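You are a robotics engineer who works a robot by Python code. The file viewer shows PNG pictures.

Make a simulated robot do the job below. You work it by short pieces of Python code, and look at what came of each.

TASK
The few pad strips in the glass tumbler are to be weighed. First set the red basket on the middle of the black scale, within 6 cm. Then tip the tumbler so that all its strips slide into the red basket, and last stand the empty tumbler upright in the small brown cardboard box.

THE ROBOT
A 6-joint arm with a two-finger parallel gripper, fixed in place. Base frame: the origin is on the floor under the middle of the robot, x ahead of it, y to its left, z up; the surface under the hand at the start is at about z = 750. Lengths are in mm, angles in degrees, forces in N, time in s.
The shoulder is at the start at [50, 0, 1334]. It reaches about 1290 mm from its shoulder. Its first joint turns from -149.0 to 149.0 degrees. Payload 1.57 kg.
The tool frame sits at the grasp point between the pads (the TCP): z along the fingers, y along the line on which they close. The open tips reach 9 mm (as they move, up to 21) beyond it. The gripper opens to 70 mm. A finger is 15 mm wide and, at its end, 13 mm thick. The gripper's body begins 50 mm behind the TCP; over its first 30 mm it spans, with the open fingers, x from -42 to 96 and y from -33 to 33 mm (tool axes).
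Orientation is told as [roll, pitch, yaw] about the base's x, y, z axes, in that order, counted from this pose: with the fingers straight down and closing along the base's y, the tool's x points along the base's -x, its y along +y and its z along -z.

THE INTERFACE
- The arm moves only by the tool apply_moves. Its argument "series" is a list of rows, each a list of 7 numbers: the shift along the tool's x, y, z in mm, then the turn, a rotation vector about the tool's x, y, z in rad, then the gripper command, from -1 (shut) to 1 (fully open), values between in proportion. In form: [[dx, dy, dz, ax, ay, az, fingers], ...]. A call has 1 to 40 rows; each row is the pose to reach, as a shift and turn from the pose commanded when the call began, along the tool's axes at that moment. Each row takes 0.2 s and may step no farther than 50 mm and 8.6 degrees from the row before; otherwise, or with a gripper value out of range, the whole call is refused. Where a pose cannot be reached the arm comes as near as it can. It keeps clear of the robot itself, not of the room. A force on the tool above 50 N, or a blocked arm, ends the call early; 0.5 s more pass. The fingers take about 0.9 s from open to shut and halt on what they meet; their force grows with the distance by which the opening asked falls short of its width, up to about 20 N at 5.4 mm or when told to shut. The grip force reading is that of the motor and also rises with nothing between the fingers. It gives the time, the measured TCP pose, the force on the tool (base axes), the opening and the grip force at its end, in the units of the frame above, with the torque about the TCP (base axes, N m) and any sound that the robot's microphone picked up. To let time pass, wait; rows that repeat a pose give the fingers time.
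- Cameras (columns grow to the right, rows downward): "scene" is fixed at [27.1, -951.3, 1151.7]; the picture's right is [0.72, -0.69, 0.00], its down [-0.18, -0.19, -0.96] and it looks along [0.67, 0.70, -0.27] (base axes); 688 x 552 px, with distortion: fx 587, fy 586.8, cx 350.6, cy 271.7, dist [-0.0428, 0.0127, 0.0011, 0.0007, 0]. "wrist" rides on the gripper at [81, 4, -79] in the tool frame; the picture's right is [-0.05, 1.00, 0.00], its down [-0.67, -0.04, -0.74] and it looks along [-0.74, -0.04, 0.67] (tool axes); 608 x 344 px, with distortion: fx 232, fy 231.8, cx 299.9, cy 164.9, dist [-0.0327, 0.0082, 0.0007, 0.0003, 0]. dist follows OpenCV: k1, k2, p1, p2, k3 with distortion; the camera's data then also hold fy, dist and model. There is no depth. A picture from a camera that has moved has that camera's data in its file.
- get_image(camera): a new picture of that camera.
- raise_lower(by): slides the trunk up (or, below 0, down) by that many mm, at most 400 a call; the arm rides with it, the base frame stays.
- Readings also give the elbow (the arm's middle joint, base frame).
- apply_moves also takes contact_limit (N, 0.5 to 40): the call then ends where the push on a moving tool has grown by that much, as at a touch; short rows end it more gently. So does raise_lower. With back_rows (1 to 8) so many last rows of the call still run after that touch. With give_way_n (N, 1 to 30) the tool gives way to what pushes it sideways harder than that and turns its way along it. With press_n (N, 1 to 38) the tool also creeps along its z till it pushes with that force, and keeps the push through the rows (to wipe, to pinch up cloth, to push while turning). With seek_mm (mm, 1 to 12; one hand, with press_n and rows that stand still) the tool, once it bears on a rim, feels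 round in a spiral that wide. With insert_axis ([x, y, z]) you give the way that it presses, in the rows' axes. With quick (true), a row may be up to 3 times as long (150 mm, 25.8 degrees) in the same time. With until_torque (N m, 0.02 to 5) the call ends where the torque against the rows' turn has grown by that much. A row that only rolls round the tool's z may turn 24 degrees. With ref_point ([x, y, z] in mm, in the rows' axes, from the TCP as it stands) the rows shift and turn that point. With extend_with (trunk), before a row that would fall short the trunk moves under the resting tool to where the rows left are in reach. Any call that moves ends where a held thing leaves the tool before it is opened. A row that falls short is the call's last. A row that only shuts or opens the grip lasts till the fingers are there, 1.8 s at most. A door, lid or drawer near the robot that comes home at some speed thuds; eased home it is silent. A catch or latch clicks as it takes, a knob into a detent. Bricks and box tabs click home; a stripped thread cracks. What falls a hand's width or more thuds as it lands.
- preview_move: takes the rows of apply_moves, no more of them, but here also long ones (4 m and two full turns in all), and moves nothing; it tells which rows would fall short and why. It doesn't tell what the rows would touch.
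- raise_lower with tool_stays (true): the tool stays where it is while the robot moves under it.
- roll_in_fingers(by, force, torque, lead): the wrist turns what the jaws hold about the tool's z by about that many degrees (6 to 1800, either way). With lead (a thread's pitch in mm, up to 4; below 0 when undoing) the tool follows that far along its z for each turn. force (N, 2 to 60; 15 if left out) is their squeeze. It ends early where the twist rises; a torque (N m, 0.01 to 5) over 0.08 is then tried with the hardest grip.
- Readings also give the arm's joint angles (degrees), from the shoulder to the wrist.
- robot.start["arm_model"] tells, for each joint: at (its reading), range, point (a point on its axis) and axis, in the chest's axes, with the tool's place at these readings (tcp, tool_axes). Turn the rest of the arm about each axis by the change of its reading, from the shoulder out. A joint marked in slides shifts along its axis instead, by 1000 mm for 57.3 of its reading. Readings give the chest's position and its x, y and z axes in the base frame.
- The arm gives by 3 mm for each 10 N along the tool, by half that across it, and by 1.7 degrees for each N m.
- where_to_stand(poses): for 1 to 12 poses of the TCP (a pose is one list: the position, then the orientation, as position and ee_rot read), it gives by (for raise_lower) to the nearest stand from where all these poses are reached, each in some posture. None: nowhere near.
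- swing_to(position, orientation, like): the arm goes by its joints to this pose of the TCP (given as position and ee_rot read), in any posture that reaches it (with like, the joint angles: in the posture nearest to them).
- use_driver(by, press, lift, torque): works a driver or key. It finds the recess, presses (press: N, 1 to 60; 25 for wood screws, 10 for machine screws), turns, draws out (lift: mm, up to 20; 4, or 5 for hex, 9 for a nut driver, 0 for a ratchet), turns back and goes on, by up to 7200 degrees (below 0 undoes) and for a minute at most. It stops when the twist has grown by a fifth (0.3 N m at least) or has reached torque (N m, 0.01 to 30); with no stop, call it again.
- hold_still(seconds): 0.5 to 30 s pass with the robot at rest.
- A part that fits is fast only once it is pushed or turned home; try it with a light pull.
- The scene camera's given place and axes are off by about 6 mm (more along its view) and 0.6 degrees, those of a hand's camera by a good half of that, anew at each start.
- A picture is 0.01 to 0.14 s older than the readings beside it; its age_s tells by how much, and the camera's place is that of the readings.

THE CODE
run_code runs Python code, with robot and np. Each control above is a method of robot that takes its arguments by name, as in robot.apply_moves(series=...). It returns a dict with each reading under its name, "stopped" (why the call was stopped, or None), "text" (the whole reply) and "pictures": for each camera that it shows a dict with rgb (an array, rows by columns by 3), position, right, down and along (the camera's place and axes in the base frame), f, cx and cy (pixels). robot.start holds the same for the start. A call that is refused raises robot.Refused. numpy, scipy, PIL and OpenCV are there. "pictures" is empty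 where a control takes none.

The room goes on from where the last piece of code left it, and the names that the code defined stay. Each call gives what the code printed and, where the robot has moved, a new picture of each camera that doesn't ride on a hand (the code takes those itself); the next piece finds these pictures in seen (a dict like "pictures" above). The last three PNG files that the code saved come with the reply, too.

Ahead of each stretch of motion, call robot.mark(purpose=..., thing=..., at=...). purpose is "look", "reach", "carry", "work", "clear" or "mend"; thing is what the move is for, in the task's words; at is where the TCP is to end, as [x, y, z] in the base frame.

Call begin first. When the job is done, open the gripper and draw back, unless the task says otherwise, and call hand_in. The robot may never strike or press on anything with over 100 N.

Request:
begin()

```text
The code runs in /workdir/runs/start0.
clock: 0.0
position: [720.3, -118.5, 1147.9]
ee_rot: [0.1, -0.1, 0.0]
ft_force: [-0.5, 0.0, -0.5]
ft_torque: [0.02, 0.01, 0.0]
gripper_width: 69.2
grip_force: 0.0
joint angles: [10.1, 0.0, 6.5, 4.9, 0.1, -89.9, -10.2]
elbow: [623.5, -102.8, 1332.9]
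trunk travel left (down, up): [-829.0, 141.0]
chest position: [0.4, 1.0, 1334.4]
chest axes: [[1.0, 0.0, -0.0001], [0.0, 1.0, 0.0], [0.0001, 0.0, 1.0]]
at 0 s; pictures: scene
```

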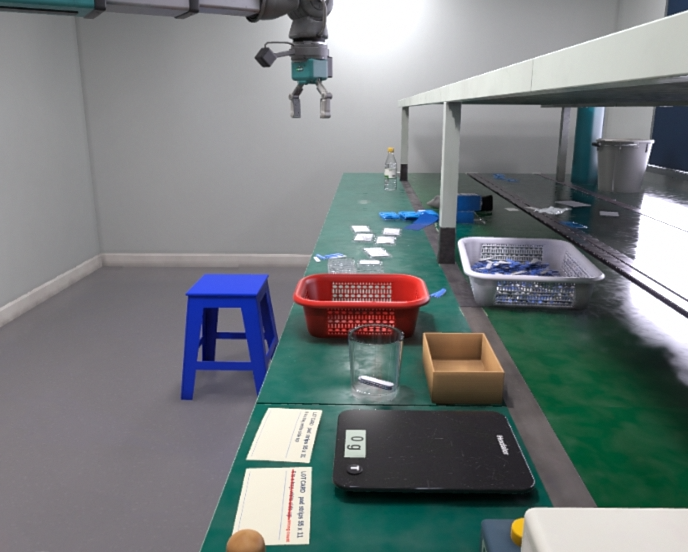

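```python
import cv2, json
from PIL import Image
print({k:v for k,v in robot.start.items() if k not in('pictures',)})
s=robot.get_image(camera='scene'); w=robot.get_image(camera='wrist')
S=s['pictures']['scene']; W=w['pictures']['wrist']
for p in (S,W): print({k:v for k,v in p.items() if k!='rgb'})
Image.fromarray(S['rgb']).resize((1376,1104),Image.LANCZOS).save('s.png')
Image.fromarray(W['rgb']).resize((1216*1,688),Image.LANCZOS).save('w.png')
```

```text
{'stopped': None, 'text': 'clock: 0.0\nposition: [720.3, -118.5, 1147.9]\nee_rot: [0.1, -0.1, 0.0]\nft_force: [-0.5, 0.0, -0.5]\nft_torque: [0.02, 0.01, 0.0]\ngripper_width: 69.2\ngrip_force: 0.0\njoint angles: [10.1, 0.0, 6.5, 4.9, 0.1, -89.9, -10.2]\nelbow: [623.5, -102.8, 1332.9]\ntrunk travel left (down, up): [-829.0, 141.0]\nchest position: [0.4, 1.0, 1334.4]\nchest axes: [[1.0, 0.0, -0.0001], [0.0, 1.0, 0.0], [0.0001, 0.0, 1.0]]', 'clock': 0.0, 'position': [720.3, -118.5, 1147.9], 'ee_rot': [0.1, -0.1, 0.0], 'ft_force': [-0.5, 0.0, -0.5], 'ft_torque': [0.02, 0.01, 0.0], 'gripper_width': 69.2, 'grip_force': 0.0, 'joint angles': [10.1, 0.0, 6.5, 4.9, 0.1, -89.9, -10.2], 'elbow': [623.5, -102.8, 1332.9], 'trunk travel left (down, up)': [-829.0, 141.0], 'chest position': [0.4, 1.0, 1334.4], 'chest axes': [[1.0, 0.0, -0.0001], [0.0, 1.0, 0.0], [0.0001, 0.0, 1.0]], 'arm_model': {'at': [10.14, 0.0, 6.55, 4.94, 0.15, -89.92, -10.16], 'range': [[-147.0, 147.0], [0.0, 0.0], [0.0, 18.0], [0.0, 18.0], [-164.0, 164.0], [-115.0, 115.0], [-172.0, 172.0]], 'point': [[49.9, 0.0, -109.8], [49.9, 0.0, 0.2], [516.7, -83.5, 0.2], [621.3, -102.2, 0.2], [621.3, -102.2, 0.2], [719.8, -119.8, 0.2], [719.9, -119.7, -64.8]], 'axis': [[0.0001, 0.0, -1.0], [0.0, 0.0, 0.0], [0.9844, -0.1761, 0.0001], [0.9844, -0.1761, 0.0001], [0.9844, -0.1761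, 0.0001], [-0.1761, -0.9844, -0.0026], [0.0019, 0.0023, -1.0]], 'slides': [False, False, True, True, False, False, False], 'tcp': [720.1, -119.4, -185.9], 'tool_axes': [[-1.0, -0.0003, -0.0019], [-0.0003, 1.0, 0.0023], [0.0019, 0.0023, -1.0]]}}
{'position': array([  27.1, -951.3, 1151.7]), 'right': array([ 0.7235, -0.6903,  0.    ]), 'down': array([-0.1839, -0.1928, -0.9639]), 'along': array([ 0.6653,  0.6974, -0.2664]), 'f': 587.0, 'cx': 350.6, 'cy': 271.7, 'fy': 586.8, 'dist': array([-0.0428,  0.0127,  0.0011,  0.0007,  0.    ]), 'model': 'radial', 'age_s': 0.074}
{'position': array([ 641. , -115.3, 1227. ]), 'right': array([0.0527, 0.9986, 0.0027]), 'down': array([ 0.6654, -0.0371,  0.7455]), 'along': array([ 0.7446, -0.0376, -0.6664]), 'f': 232.0, 'cx': 299.9, 'cy': 164.9, 'fy': 231.8, 'dist': array([-0.0327,  0.0082,  0.0007,  0.0003,  0.    ]), 'model': 'radial', 'age_s': 0.024}
at 0 s; pictures: s.png, w.png
```

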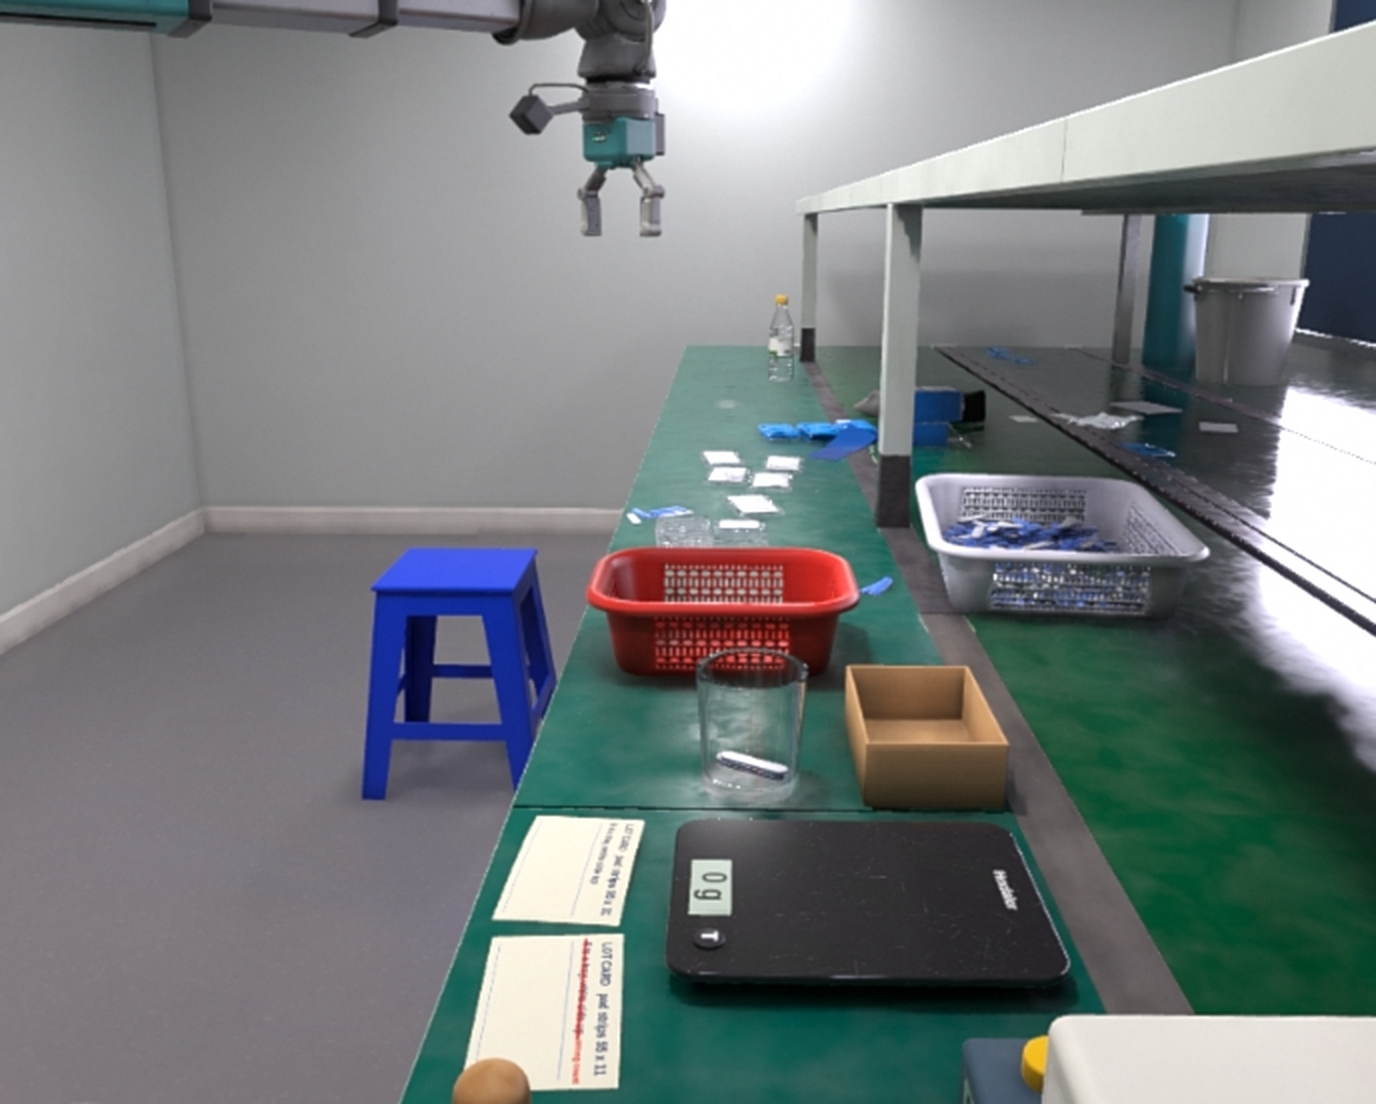

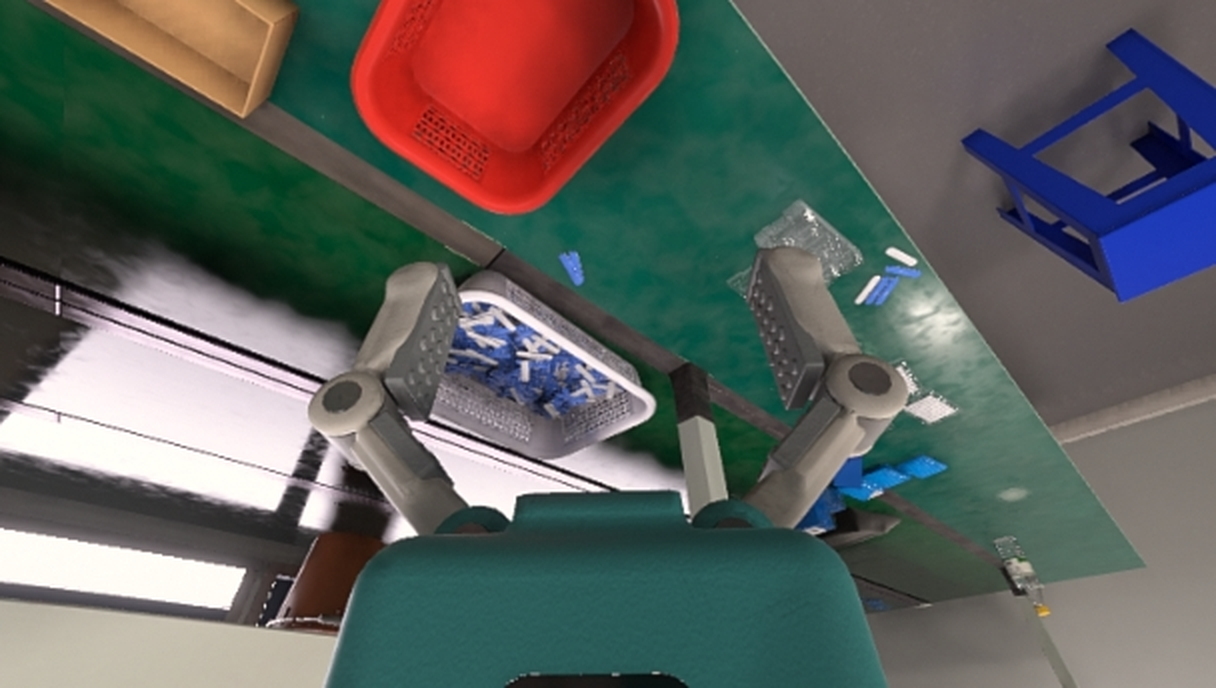

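```python
from scipy.spatial.transform import Rotation as Rot
def Kd(P): return np.array([[P['f'],0,P['cx']],[0,P.get('fy',P['f']),P['cy']],[0,0,1.]]),np.array(P['dist'],float)
def ray(P,u,v):
    K,d=Kd(P); x,y=cv2.undistortPoints(np.array([[[u,v]]],float),K,d)[0,0]
    r=x*np.array(P['right'])+y*np.array(P['down'])+np.array(P['along']); return r/np.linalg.norm(r)
def onz(P,u,v,z):
    r=ray(P,u,v); o=np.array(P['position']); return o+r*(z-o[2])/r[2]
def proj(P,X):
    X=np.atleast_2d(np.array(X,float))-np.array(P['position']); C=np.stack([X@P['right'],X@P['down'],X@P['along']],1)
    K,d=Kd(P); return cv2.projectPoints(C,np.zeros(3),np.zeros(3),K,d)[0][:,0]
def tri(*obs):
    A=np.zeros((3,3));b=np.zeros(3)
    for P,u,v in obs:
        r=ray(P,u,v);M=np.eye(3)-np.outer(r,r);A+=M;b+=M@np.array(P['position'])
    X=np.linalg.solve(A,b)
    return X,[np.round(proj(P,X)[0]-[u,v],1) for P,u,v in obs]
def crop(P,x0,y0,x1,y1,k,name,pts=None,grid=10):
    im=cv2.resize(P['rgb'][y0:y1,x0:x1],None,fx=k,fy=k,interpolation=cv2.INTER_CUBIC).copy()
    if grid:
        for x in range((x0//grid+1)*grid,x1,grid):
            X=int((x-x0+.5)*k);cv2.line(im,(X,0),(X,8),(255,255,0),1)
            if x%(2*grid)==0: cv2.putText(im,str(x),(X-12,20),0,.4,(255,255,0),1)
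        for y in range((y0//grid+1)*grid,y1,grid):
            Y=int((y-y0+.5)*k);cv2.line(im,(0,Y),(8,Y),(255,255,0),1)
            if y%(2*grid)==0: cv2.putText(im,str(y),(10,Y+4),0,.4,(255,255,0),1)
    if pts is not None:
        for u,v in pts: cv2.circle(im,(int((u-x0+.5)*k),int((v-y0+.5)*k)),1,(0,255,255),-1)
    Image.fromarray(im).save(name)
np.set_printoptions(suppress=True,precision=2)
crop(S,280,255,450,350,7,'a.png'); crop(S,335,310,515,415,7,'b.png'); crop(S,320,395,550,510,5,'c.png')
for n,(u,v) in dict(edge1=(200,552),edge2=(344,173),edge3=(256,403),tumb=(375,390),box1=(433,403),box2=(502,404),basket1=(312,337),basket2=(412,337)).items(): print(n,onz(S,u,v,750))
for n,(u,v) in dict(a=(332,491),b=(538,491),c=(503,411),d=(339,410)).items(): print(n,onz(S,u,v,770))
print(robot.preview_move(series=[[0,0,100,0,0,0,1],[0,0,300,0,0,0,1]])['text'])
```

```text
edge1 [ 240.51 -521.09  750.  ]
edge2 [2685.44 1898.46  750.  ]
edge3 [ 449.14 -313.95  750.  ]
tumb [ 600.79 -402.45  750.  ]
box1 [ 631.39 -487.49  750.  ]
box2 [ 699.53 -557.39  750.  ]
basket1 [ 669.05 -175.9   750.  ]
basket2 [ 801.62 -302.37  750.  ]
a [ 375.29 -558.2   770.  ]
b [ 529.73 -707.13  770.  ]
c [ 650.41 -588.47  770.  ]
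d [ 496.58 -436.96  770.  ]
would fall short: row 1, 2 (row 1: the arm can't take that pose from this posture; short by 99.0 mm and 0.0 degrees; the last pose is in reach with the trunk moved by -300.0 mm; with extend_with the robot looks for a place from which the rows are in reach)
at 0 s; pictures: scene, a.png, b.png, c.png
```

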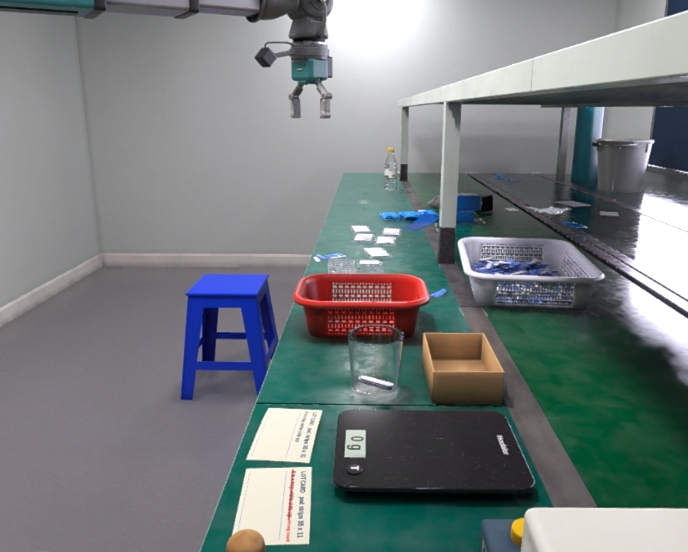

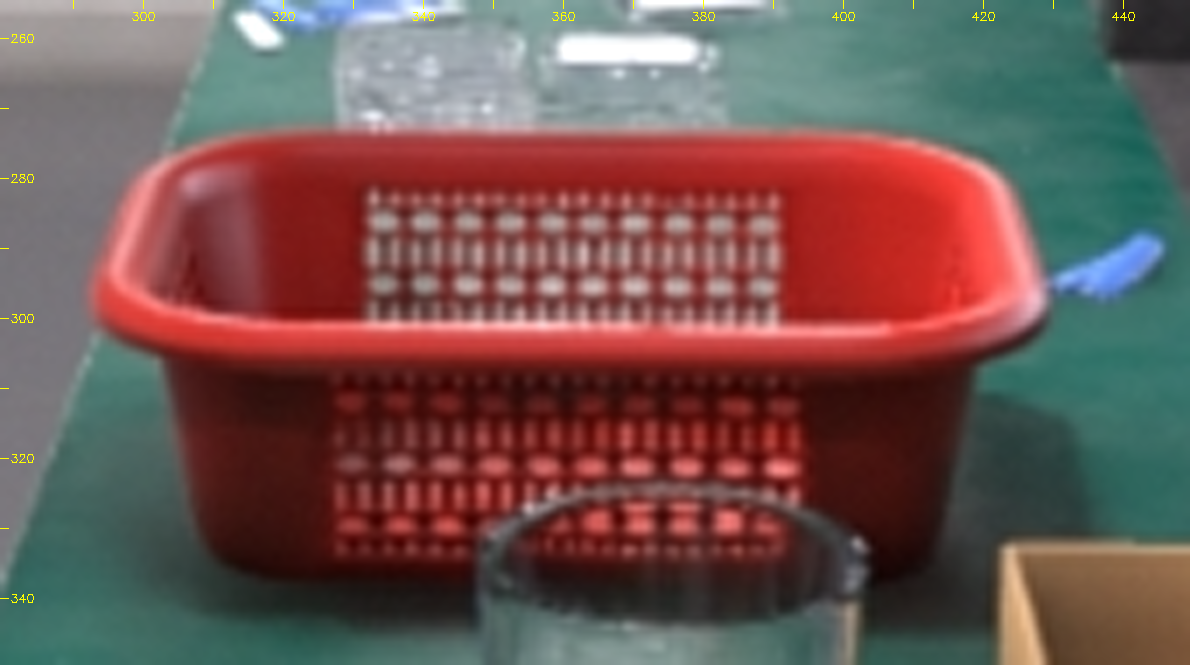

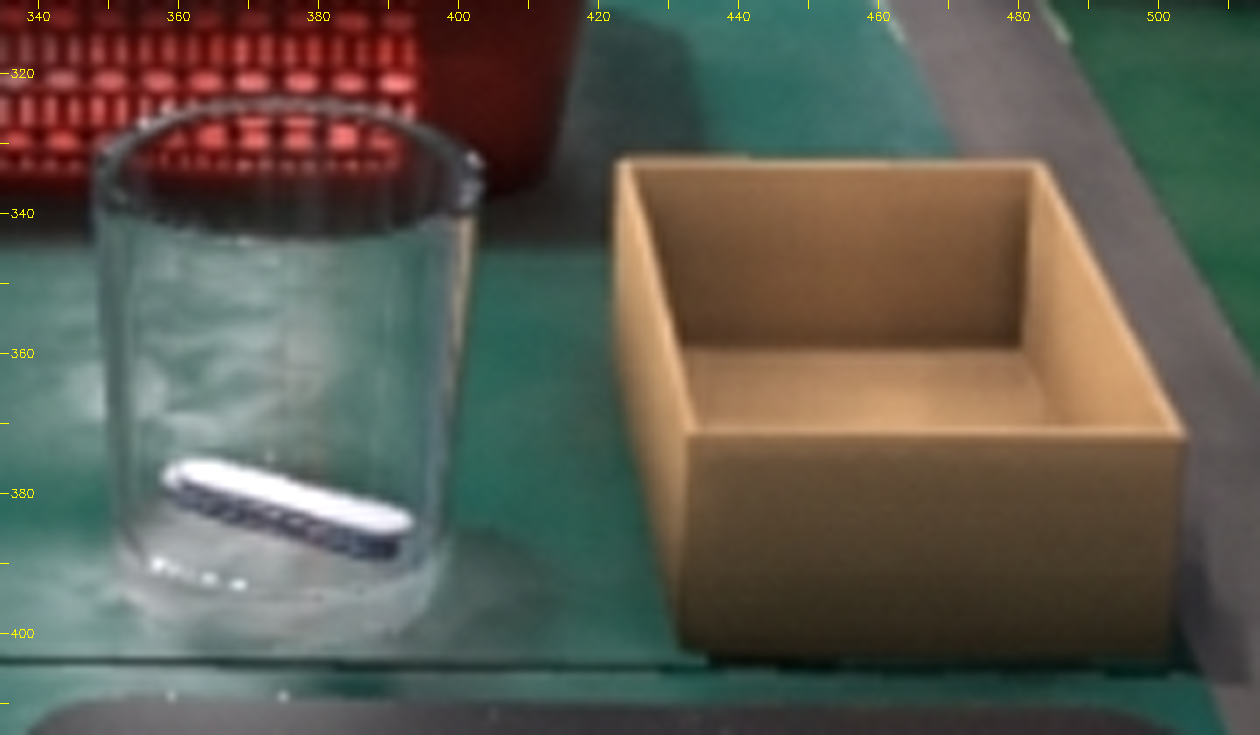

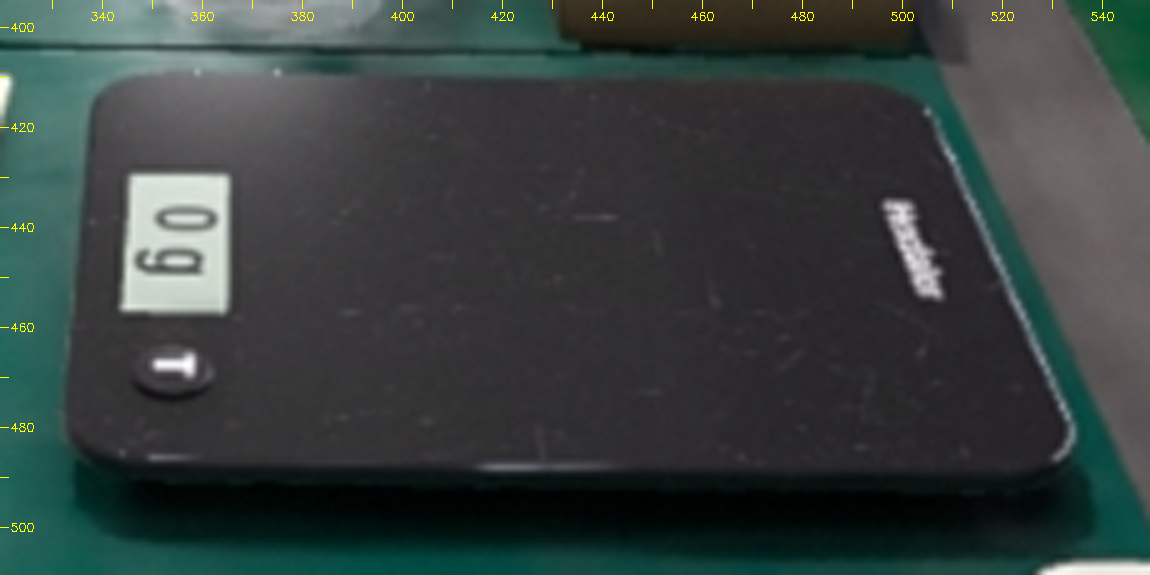

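```python
from scipy.optimize import least_squares
from scipy.spatial import cKDTree
q=np.sqrt(.5)
def ab(X): X=np.array(X,float); return np.array([(X[0]+X[1])*q,(X[0]-X[1])*q,X[2]])
def xy(a,b,z): return np.array([(a+b)*q,(a-b)*q,z])
print('post',ab(onz(S,438,263,750)),ab(onz(S,455,263,750)))
def onb(P,u,v,b):
    r=ab(ray(P,u,v));o=ab(P['position']);return o+r*(b-o[1])/r[1]
def ona(P,u,v,a):
    r=ab(ray(P,u,v));o=ab(P['position']);return o+r*(a-o[0])/r[0]
pa=ab(onz(S,438,263,750))[0]
print('post top',ona(S,444,102,pa),ona(S,441,87,pa))
for uv in [(687,10),(687,72),(532,58),(532,88)]: print(uv,onb(S,*uv,890))
# shared points
print('blue strip',tri((S,438,293),(W,285.5,133.5)))
print('box far right top',tri((S,483.5,332.5),(W,121.5,58.5)))
print('box far left top',tri((S,423,332.5),(W,136,11)))
print('white strip',tri((S,316.5,259),(W,450,128)))
print('TCP in scene',proj(S,[720.3,-118.5,1147.9]))
crop(W,0,0,360,150,4,'a.png'); crop(S,245,0,355,130,8,'b.png',pts=proj(S,[[720.3,-118.5,1147.9],[720.3,-118.5+35,1138.9],[720.3,-118.5-35,1138.9],[641,-115.3,1227],[720.3,-118.5,1334]]))
```

```text
post [893.91 892.88 750.  ] [895.09 939.16 750.  ]
post top [ 893.91  892.16 1172.24] [ 893.91  883.2  1208.85]
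(687, 10) [-263.73  890.   1213.  ]
(687, 72) [-273.37  890.   1175.79]
(532, 58) [  85.15  890.   1212.72]
(532, 88) [  75.81  890.   1178.01]
blue strip (array([1042.5 , -173.41,  752.87]), [array([ 0.2, -0.2]), array([ 0.1, -0.2])])
box far right top (array([ 803.95, -452.26,  800.68]), [array([ 0.1, -0.1]), array([ 0. , -0.1])])
box far left top (array([ 732.79, -382.8 ,  800.02]), [array([-0.2,  0.1]), array([-0.1,  0.2])])
white strip (array([1050.92,  262.3 ,  749.95]), [array([-0.7,  0.1]), array([-0.6,  0.6])])
TCP in scene [[309.52 112.4 ]]
at 0 s; pictures: a.png, b.png
```

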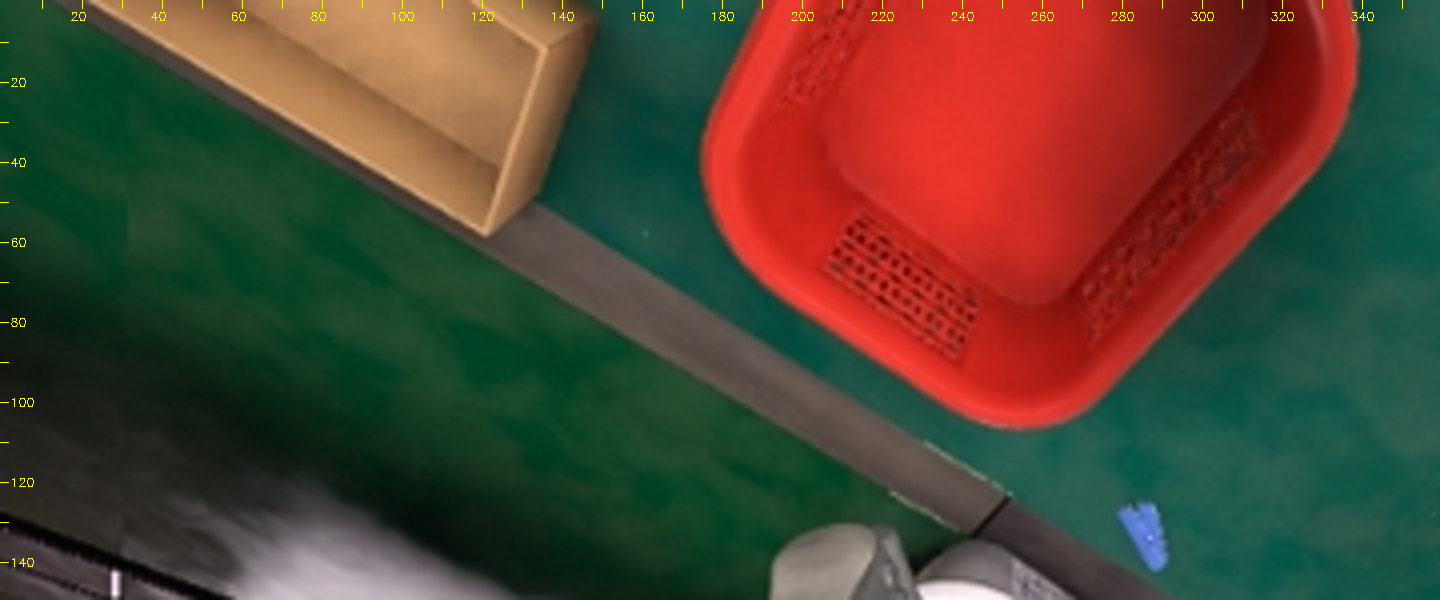

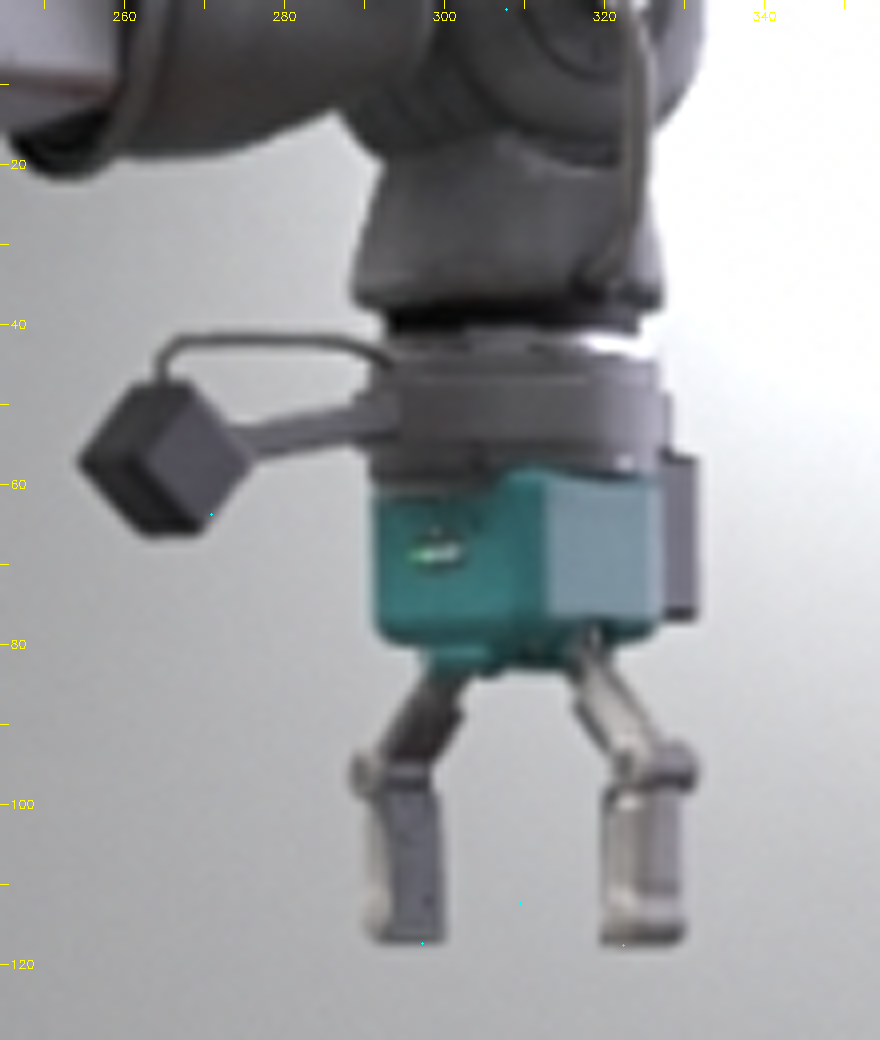

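```python
def rrect(ca,cb,yaw,La,Lb,r,z,n=60):
    pts=[]
    cs=[(1,1),(-1,1),(-1,-1),(1,-1)]
    for i,(sa,sb) in enumerate(cs):
        t=np.linspace(i*np.pi/2,(i+1)*np.pi/2,n)
        pts.append(np.stack([sa*(La/2-r)+r*np.cos(t),sb*(Lb/2-r)+r*np.sin(t)],1))
    out=[]
    for i in range(4):
        out.append(pts[i]); out.append(np.linspace(pts[i][-1],pts[(i+1)%4][0],2*n))
    p=np.concatenate(out); c,s_=np.cos(np.radians(yaw)),np.sin(np.radians(yaw))
    A=ca+c*p[:,0]-s_*p[:,1];B=cb+s_*p[:,0]+c*p[:,1]
    return np.stack([(A+B)*q,(A-B)*q,np.full(len(A),z)],1)
def redc(P):
    im=cv2.resize(P['rgb'],None,fx=4,fy=4,interpolation=cv2.INTER_CUBIC).astype(int)
    m=((im[...,0]-im[...,1])>45).astype(np.uint8)
    c=max(cv2.findContours(m,cv2.RETR_EXTERNAL,cv2.CHAIN_APPROX_NONE)[0],key=cv2.contourArea)[:,0]
    return (c+.5)/4-.5
cw=redc(W);cw=cw[cw[:,1]>2][::6]; cs=redc(S);cs=cs[cs[:,1]<298][::4]
cs=np.vstack([cs,[[330,304],[360,304.3],[400,304.6]]])
def res(p):
    X=rrect(*p); return np.r_[cKDTree(proj(W,X)).query(cw)[0],cKDTree(proj(S,X)).query(cs)[0]]
f=least_squares(res,[420,690,0,190,245,45,820],loss='soft_l1',diff_step=1e-3,x_scale=1); print(f.x,np.abs(f.fun).mean()); BK=f.x
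# inner rim points in wrist
for uv in [(185,40),(196,8),(220,79),(300,69),(330,15),(255,98)]: print(uv,ab(onz(W,*uv,BK[6])))
for uv in [(205,32),(235,64),(258,76),(290,43),(316,7)]: print('floor',uv,ab(onz(W,*uv,753)))
print('front bottom',ab(onz(S,335,337,750)))
print('rim front top/bot',ona(S,360,300.5,BK[0]-BK[3]/2+8),ona(S,360,306.5,BK[0]-BK[3]/2))
for uv in [(422.5,332.3),(483.5,332.5),(504,372),(432.7,372)]: print('box',ab(onz(S,*uv,800)))
print('boxbottom',ab(onz(S,431.5,403,750)),ab(onz(S,501.5,403.5,750)))
def circ(c,r,z,n=360):
    t=np.linspace(0,2*np.pi,n);return np.stack([c[0]+r*np.cos(t),c[1]+r*np.sin(t),np.full(n,z)],1)
top=np.array([(347.6,334),(403.8,334),(376,322.8),(376,344.6),(355,326.5),(396,326.5)]);bot=np.array([(351,389),(398.3,389.5),(375,401.5),(357,397.5),(392,398)])
def res2(p):
    return np.r_[cKDTree(proj(S,circ(p,p[2],p[4],2000))).query(top)[0],cKDTree(proj(S,circ(p,p[3],750,2000))).query(bot)[0]]
f=least_squares(res2,[600,-402,40,35,838],diff_step=1e-3);print(f.x,f.fun);TB=f.x
crop(S,335,310,420,415,10,'b.png',pts=np.vstack([proj(S,circ(TB,TB[2],TB[4],60)),proj(S,circ(TB,TB[3],750,60))]))
crop(W,160,0,360,120,6,'a.png',pts=proj(W,rrect(*BK))[::5]);crop(S,280,255,450,350,7,'c.png',pts=proj(S,rrect(*BK))[::5])
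```

```text
[408.1  685.14  -0.03 192.42 246.68  49.66 827.66] 0.4151850465988518
(185, 40) [327.87 763.91 827.66]
(196, 8) [322.13 708.85 827.66]
(220, 79) [403.56 787.91 827.66]
(300, 69) [500.61 676.25 827.66]
(330, 15) [477.56 582.94 827.66]
(255, 98) [474.18 778.57 827.66]
floor (205, 32) [342.46 767.75 753.  ]
floor (235, 64) [416.87 784.3  753.  ]
floor (258, 76) [467.67 774.54 753.  ]
floor (290, 43) [475.19 676.73 753.  ]
floor (316, 7) [469.92 599.93 753.  ]
front bottom [349.75 639.61 750.  ]
rim front top/bot [319.89 685.3  830.57] [311.89 685.4  822.26]
box [248.77 788.38 800.  ]
box [249.96 888.33 800.  ]
box [ 99.49 887.76 800.  ]
box [ 97.65 788.35 800.  ]
boxbottom [101.71 789.04 750.  ] [101.98 888.4  750.  ]
[ 600.84 -402.07   40.84   35.43  840.17] [0.29 0.07 0.51 0.5  0.25 0.29 0.06 0.23 0.21 0.19 0.22]
at 0 s; pictures: b.png, a.png, c.png
```

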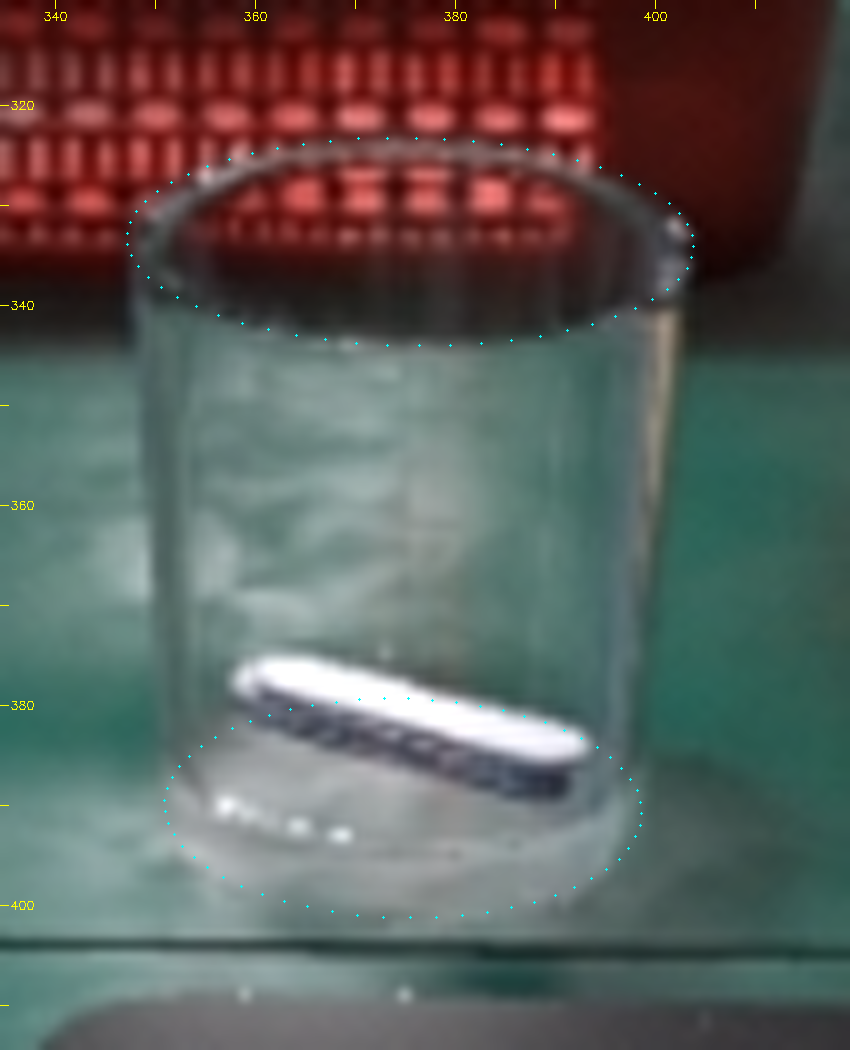

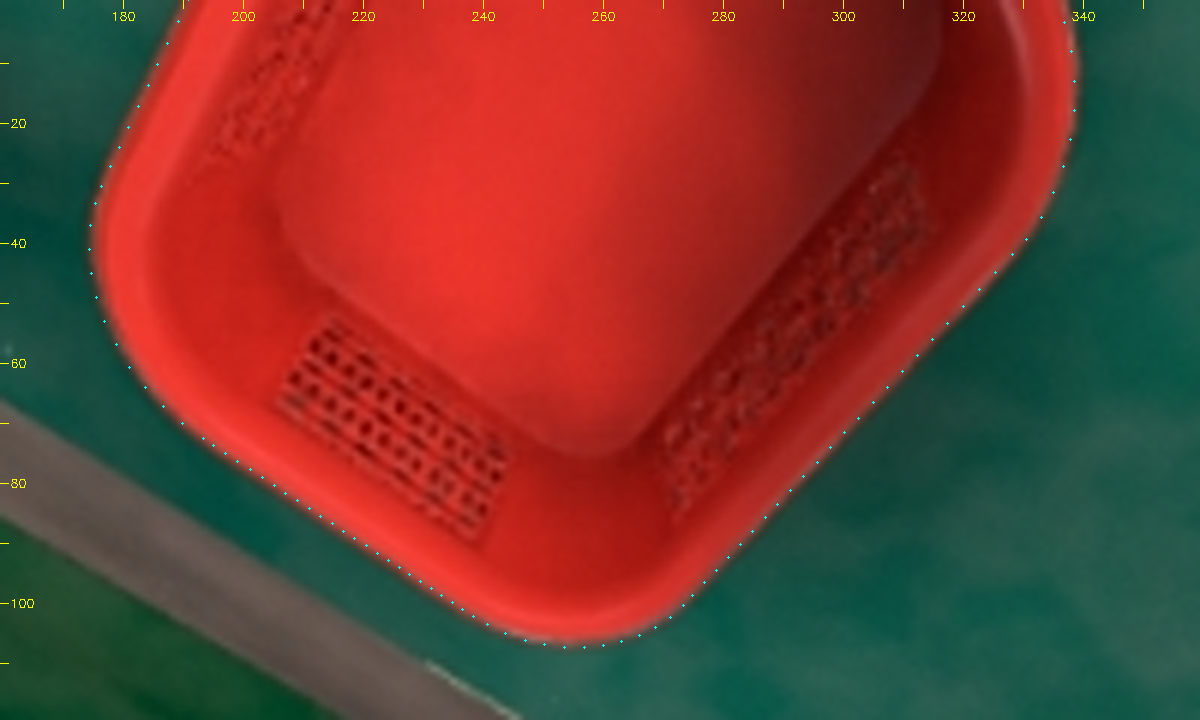

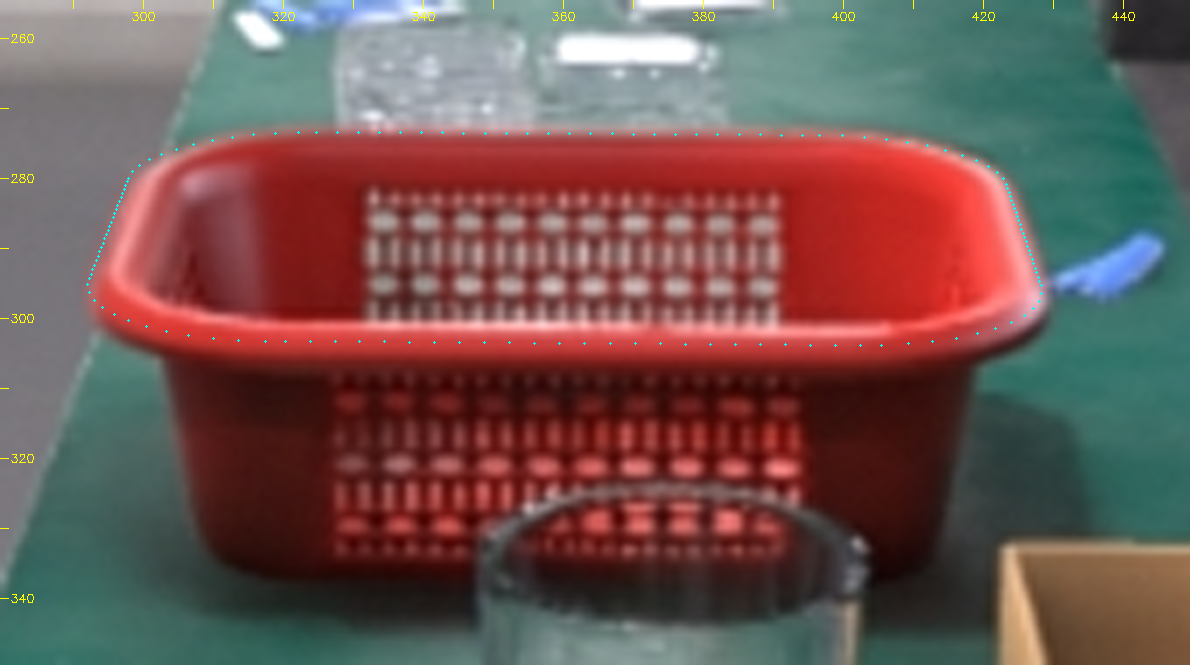

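```python
R0=np.diag([-1.,1,-1]); LW=186.1
A_=np.array([q,q,0]);B_=np.array([q,-q,0]);Z_=np.array([0,0,1.])
def Rof(rpy): return Rot.from_euler('xyz',rpy,degrees=True).as_matrix()@R0
def rpy(R): return Rot.from_matrix(R@R0.T).as_euler('xyz',degrees=True)
def rv(ax,deg): return Rot.from_rotvec(np.array(ax,float)/np.linalg.norm(ax)*np.radians(deg)).as_matrix()
last=robot.start
def upd(r,show=True):
    global last; last=r
    if show: print('t',r['clock'],'pos',r['position'],'ab',ab(r['position']),'rot',r['ee_rot'],'F',r['ft_force'],'T',r['ft_torque'],'w',r['gripper_width'],'gf',r['grip_force'],'stop',r['stopped'],'\n  J',r['joint angles'],'chest',r['chest position'][2],[l for l in r['text'].split('\n') if l.split(':')[0] not in robot.start])
    return r
def cur(): return np.array(last['position'],float),Rof(last['ee_rot'])
def torows(poses,gs):
    p0,Rc=cur()
    return [[*map(float,Rc.T@(p-p0)),*map(float,Rot.from_matrix(Rc.T@R).as_rotvec()),float(g)] for (p,R),g in zip(poses,gs)]
def ease(n): t=np.arange(1,n+1)/n; return t*t*(3-2*t)
def G(w): return w/35-1
def glide(pxy,R1,g0,g1,step=30,ang=6,nmin=3):
    "level move of the wrist centre so that the TCP ends over pxy with orientation R1"
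    p0,Rc=cur(); w0=p0-LW*Rc[:,2]; w1=np.array([pxy[0],pxy[1],0.])-LW*R1[:,2]; w1[2]=w0[2]
    d=Rot.from_matrix(R1@Rc.T).as_rotvec()
    dist=max(np.linalg.norm(w1-w0),np.linalg.norm(w1+LW*R1[:,2]-p0))
    n=int(max(nmin,np.ceil(1.5*dist/step),np.ceil(1.5*np.degrees(np.linalg.norm(d))/ang)))
    poses=[]
    for e in ease(n):
        R=Rot.from_rotvec(d*e).as_matrix()@Rc; poses.append((w0+(w1-w0)*e+LW*R[:,2],R))
    return torows(poses,g0+(g1-g0)*ease(n))
Rv=Rof([0,0,-45])
Rb=rv(np.cross(-Z_,-A_),12)@Rv; print(ab(Rb[:,2]),rpy(Rb))
Pb=xy(497.5,685,825)
rows=glide(Pb,Rb,1,G(48),step=35,ang=7); print(len(rows)); print(robot.preview_move(series=rows)['text'])
for uv in [(346,469),(362,469),(354,463.5),(354,474),(365.5,457),(365.5,429),(335,450),(520,450),(430,410),(430,489)]: print(uv,ab(onz(S,*uv,770)))
```

```text
[-0.21  0.   -0.98] [-12.  -0. -45.]
10
every row is in reach
(346, 469) [-89.99 673.43 770.  ]
(362, 469) [-89.56 691.08 770.  ]
(354, 463.5) [-79.28 682.07 770.  ]
(354, 474) [-99.04 682.42 770.  ]
(365.5, 457) [-66.14 694.96 770.  ]
(365.5, 429) [ -4.95 695.01 770.  ]
(335, 450) [-52.64 659.46 770.  ]
(520, 450) [-48.52 875.15 770.  ]
(430, 410) [ 44.81 780.13 770.  ]
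(430, 489) [-123.72  762.35  770.  ]
at 0 s; pictures: scene
```

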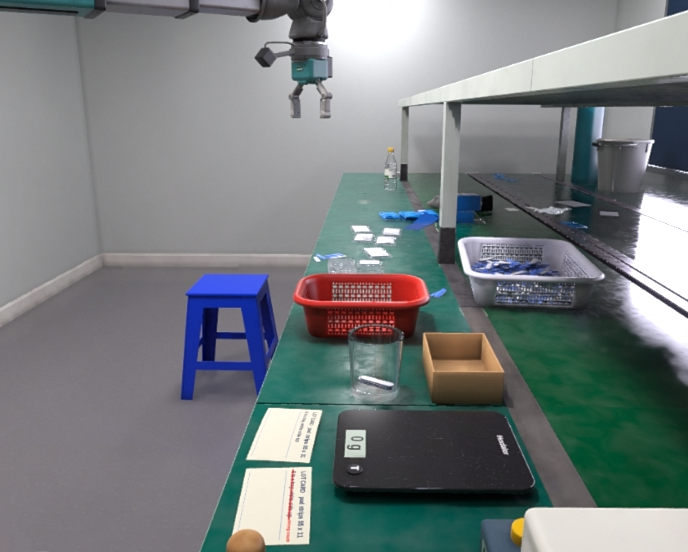

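```python
def pics(name='w.png',k=2):
    global W,S
    W=robot.get_image(camera='wrist')['pictures']['wrist']; S=robot.get_image(camera='scene')['pictures']['scene']
    Image.fromarray(W['rgb']).resize((608*k,344*k),Image.LANCZOS).save(name)
S0,W0=S,W
robot.mark(purpose='reach',thing='red basket',at=[float(v) for v in Pb])
upd(robot.apply_moves(series=rows))
upd(robot.raise_lower(by=865-last['position'][2]))
pics(); W1=W
crop(S,280,170,450,350,5,'a.png')
crop(W,0,0,608,344,2,'w.png',pts=np.vstack([proj(W,rrect(*BK))[::5],proj(W,Pb)]),grid=20)
```

```text
t 2.8 pos [836.8, -135.6, 1152.1] ab [ 495.82  687.59 1152.1 ] rot [-12.0, 0.1, -44.9] F [0.2, 0.3, -0.6] T [0.0, 0.0, 0.03] w 47.8 gf 0.0 stop None 
  J [7.6, 0.0, 10.5, 9.0, -9.5, -97.3, 36.7] chest 1334.4 ["joints allow a turn about the tool's z of: [130.0, -200.0]"]
t 6.5 pos [835.5, -135.4, 865.4] ab [495.05 686.53 865.4 ] rot [-12.0, 0.1, -44.9] F [-0.6, -0.6, -0.7] T [0.0, 0.0, 0.01] w 47.8 gf 0.0 stop None 
  J [7.5, 0.0, 10.5, 9.0, -9.5, -97.3, 36.7] chest 1047.5 []
at 7 s; pictures: scene, a.png, w.png
```

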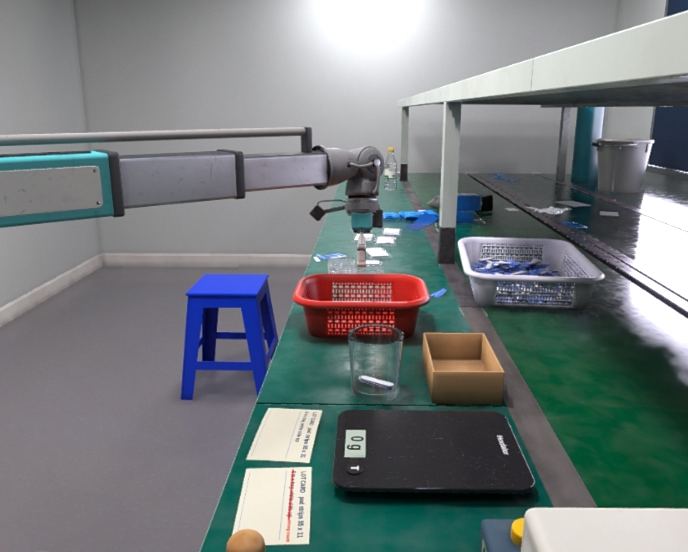

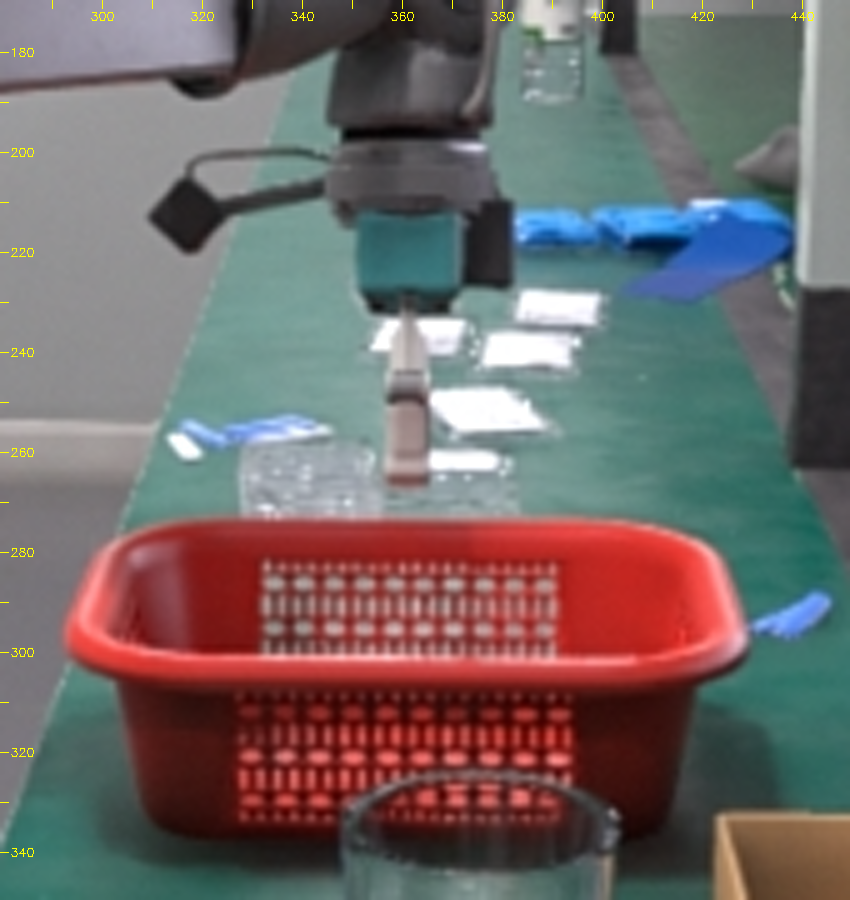

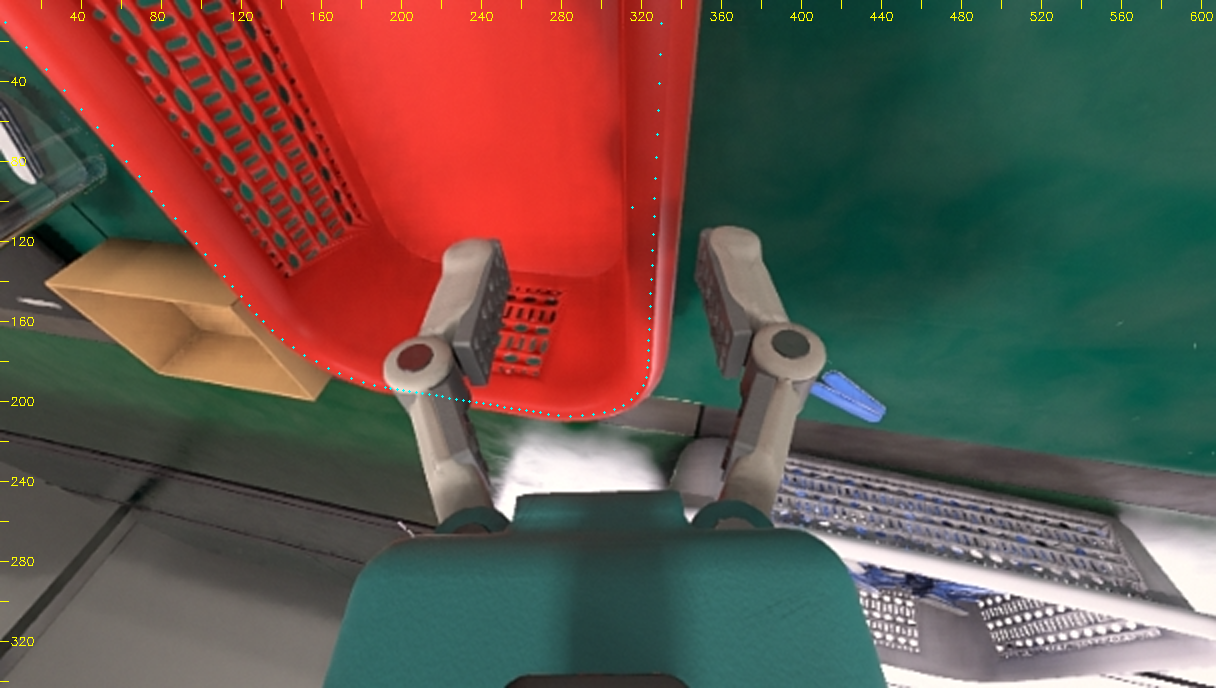

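```python
for z in (822,826,830):
    print(z,[ab(onz(W,*uv,z)) for uv in [(348.5,5),(341,100),(336,160)]],[ab(onz(W,*uv,z)) for uv in [(329,5),(327,100)]],[ab(onz(W,*uv,z)) for uv in [(0,14),(100,129)]])
print([ab(onz(W,*uv,753)) for uv in [(310,5),(311,100),(137,2),(190,108)]])
print('box',tri((S0,483.5,332.5),(W0,121.5,58.5),(W,157,199.5)),tri((S0,423,332.5),(W0,136,11),(W,116,152)),tri((S0,432.7,372),(W,22.5,141.5)),tri((S0,504,372),(W,79,186)))
print('blue',tri((S0,438,293),(W0,285.5,133.5),(W,424,197)))
p,R=cur(); print(proj(W,[p+R@[0,24,15],p+R@[0,-24,15],p+R@[7.5,24,15],p+R@[7.5,-24,15]]))
crop(W,220,0,420,220,5,'a.png')
crop(W,0,0,180,210,5,'b.png')
```

```text
822 [array([511.61, 635.09, 822.  ]), array([512.08, 683.3 , 822.  ]), array([512.49, 735.12, 822.  ])] [array([503.01, 635.13, 822.  ]), array([503.82, 684.01, 822.  ])] [array([297.69, 638.04, 822.  ]), array([296.59, 730.32, 822.  ])]
826 [array([511.79, 634.15, 826.  ]), array([512.23, 680.76, 826.  ]), array([512.63, 730.87, 826.  ])] [array([503.47, 634.18, 826.  ]), array([504.25, 681.45, 826.  ])] [array([304.92, 637.  , 826.  ]), array([303.86, 726.23, 826.  ])]
830 [array([511.96, 633.2 , 830.  ]), array([512.39, 678.22, 830.  ]), array([512.78, 726.62, 830.  ])] [array([503.92, 633.23, 830.  ]), array([504.68, 678.88, 830.  ])] [array([312.15, 635.95, 830.  ]), array([311.12, 722.14, 830.  ])]
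[array([481.62, 651.55, 753.  ]), array([481.16, 729.51, 753.  ]), array([337.78, 648.05, 753.  ]), array([341.56, 750.89, 753.  ])]
box (array([ 804.75, -452.24,  800.94]), [array([ 0.4, -0.4]), array([0.2, 0.4]), array([-0.4, -0.8])]) (array([ 733.58, -382.74,  799.57]), [array([0.1, 0.2]), array([0.4, 0.7]), array([-0.9, -0.3])]) (array([ 626.47, -489.9 ,  801.47]), [array([ 0.8, -0.6]), array([-0.4, -1.1])]) (array([ 698.06, -558.38,  801.55]), [array([ 0.7, -0.8]), array([-0. , -0.9])])
blue (array([1047.9 , -169.62,  750.26]), [array([0.3, 0.1]), array([1.7, 0.7]), array([-3.9, -0.4])])
[[342.83 130.3 ]
 [253.1  133.95]
 [344.08 118.82]
 [250.19 122.82]]
at 7 s; pictures: a.png, b.png
```

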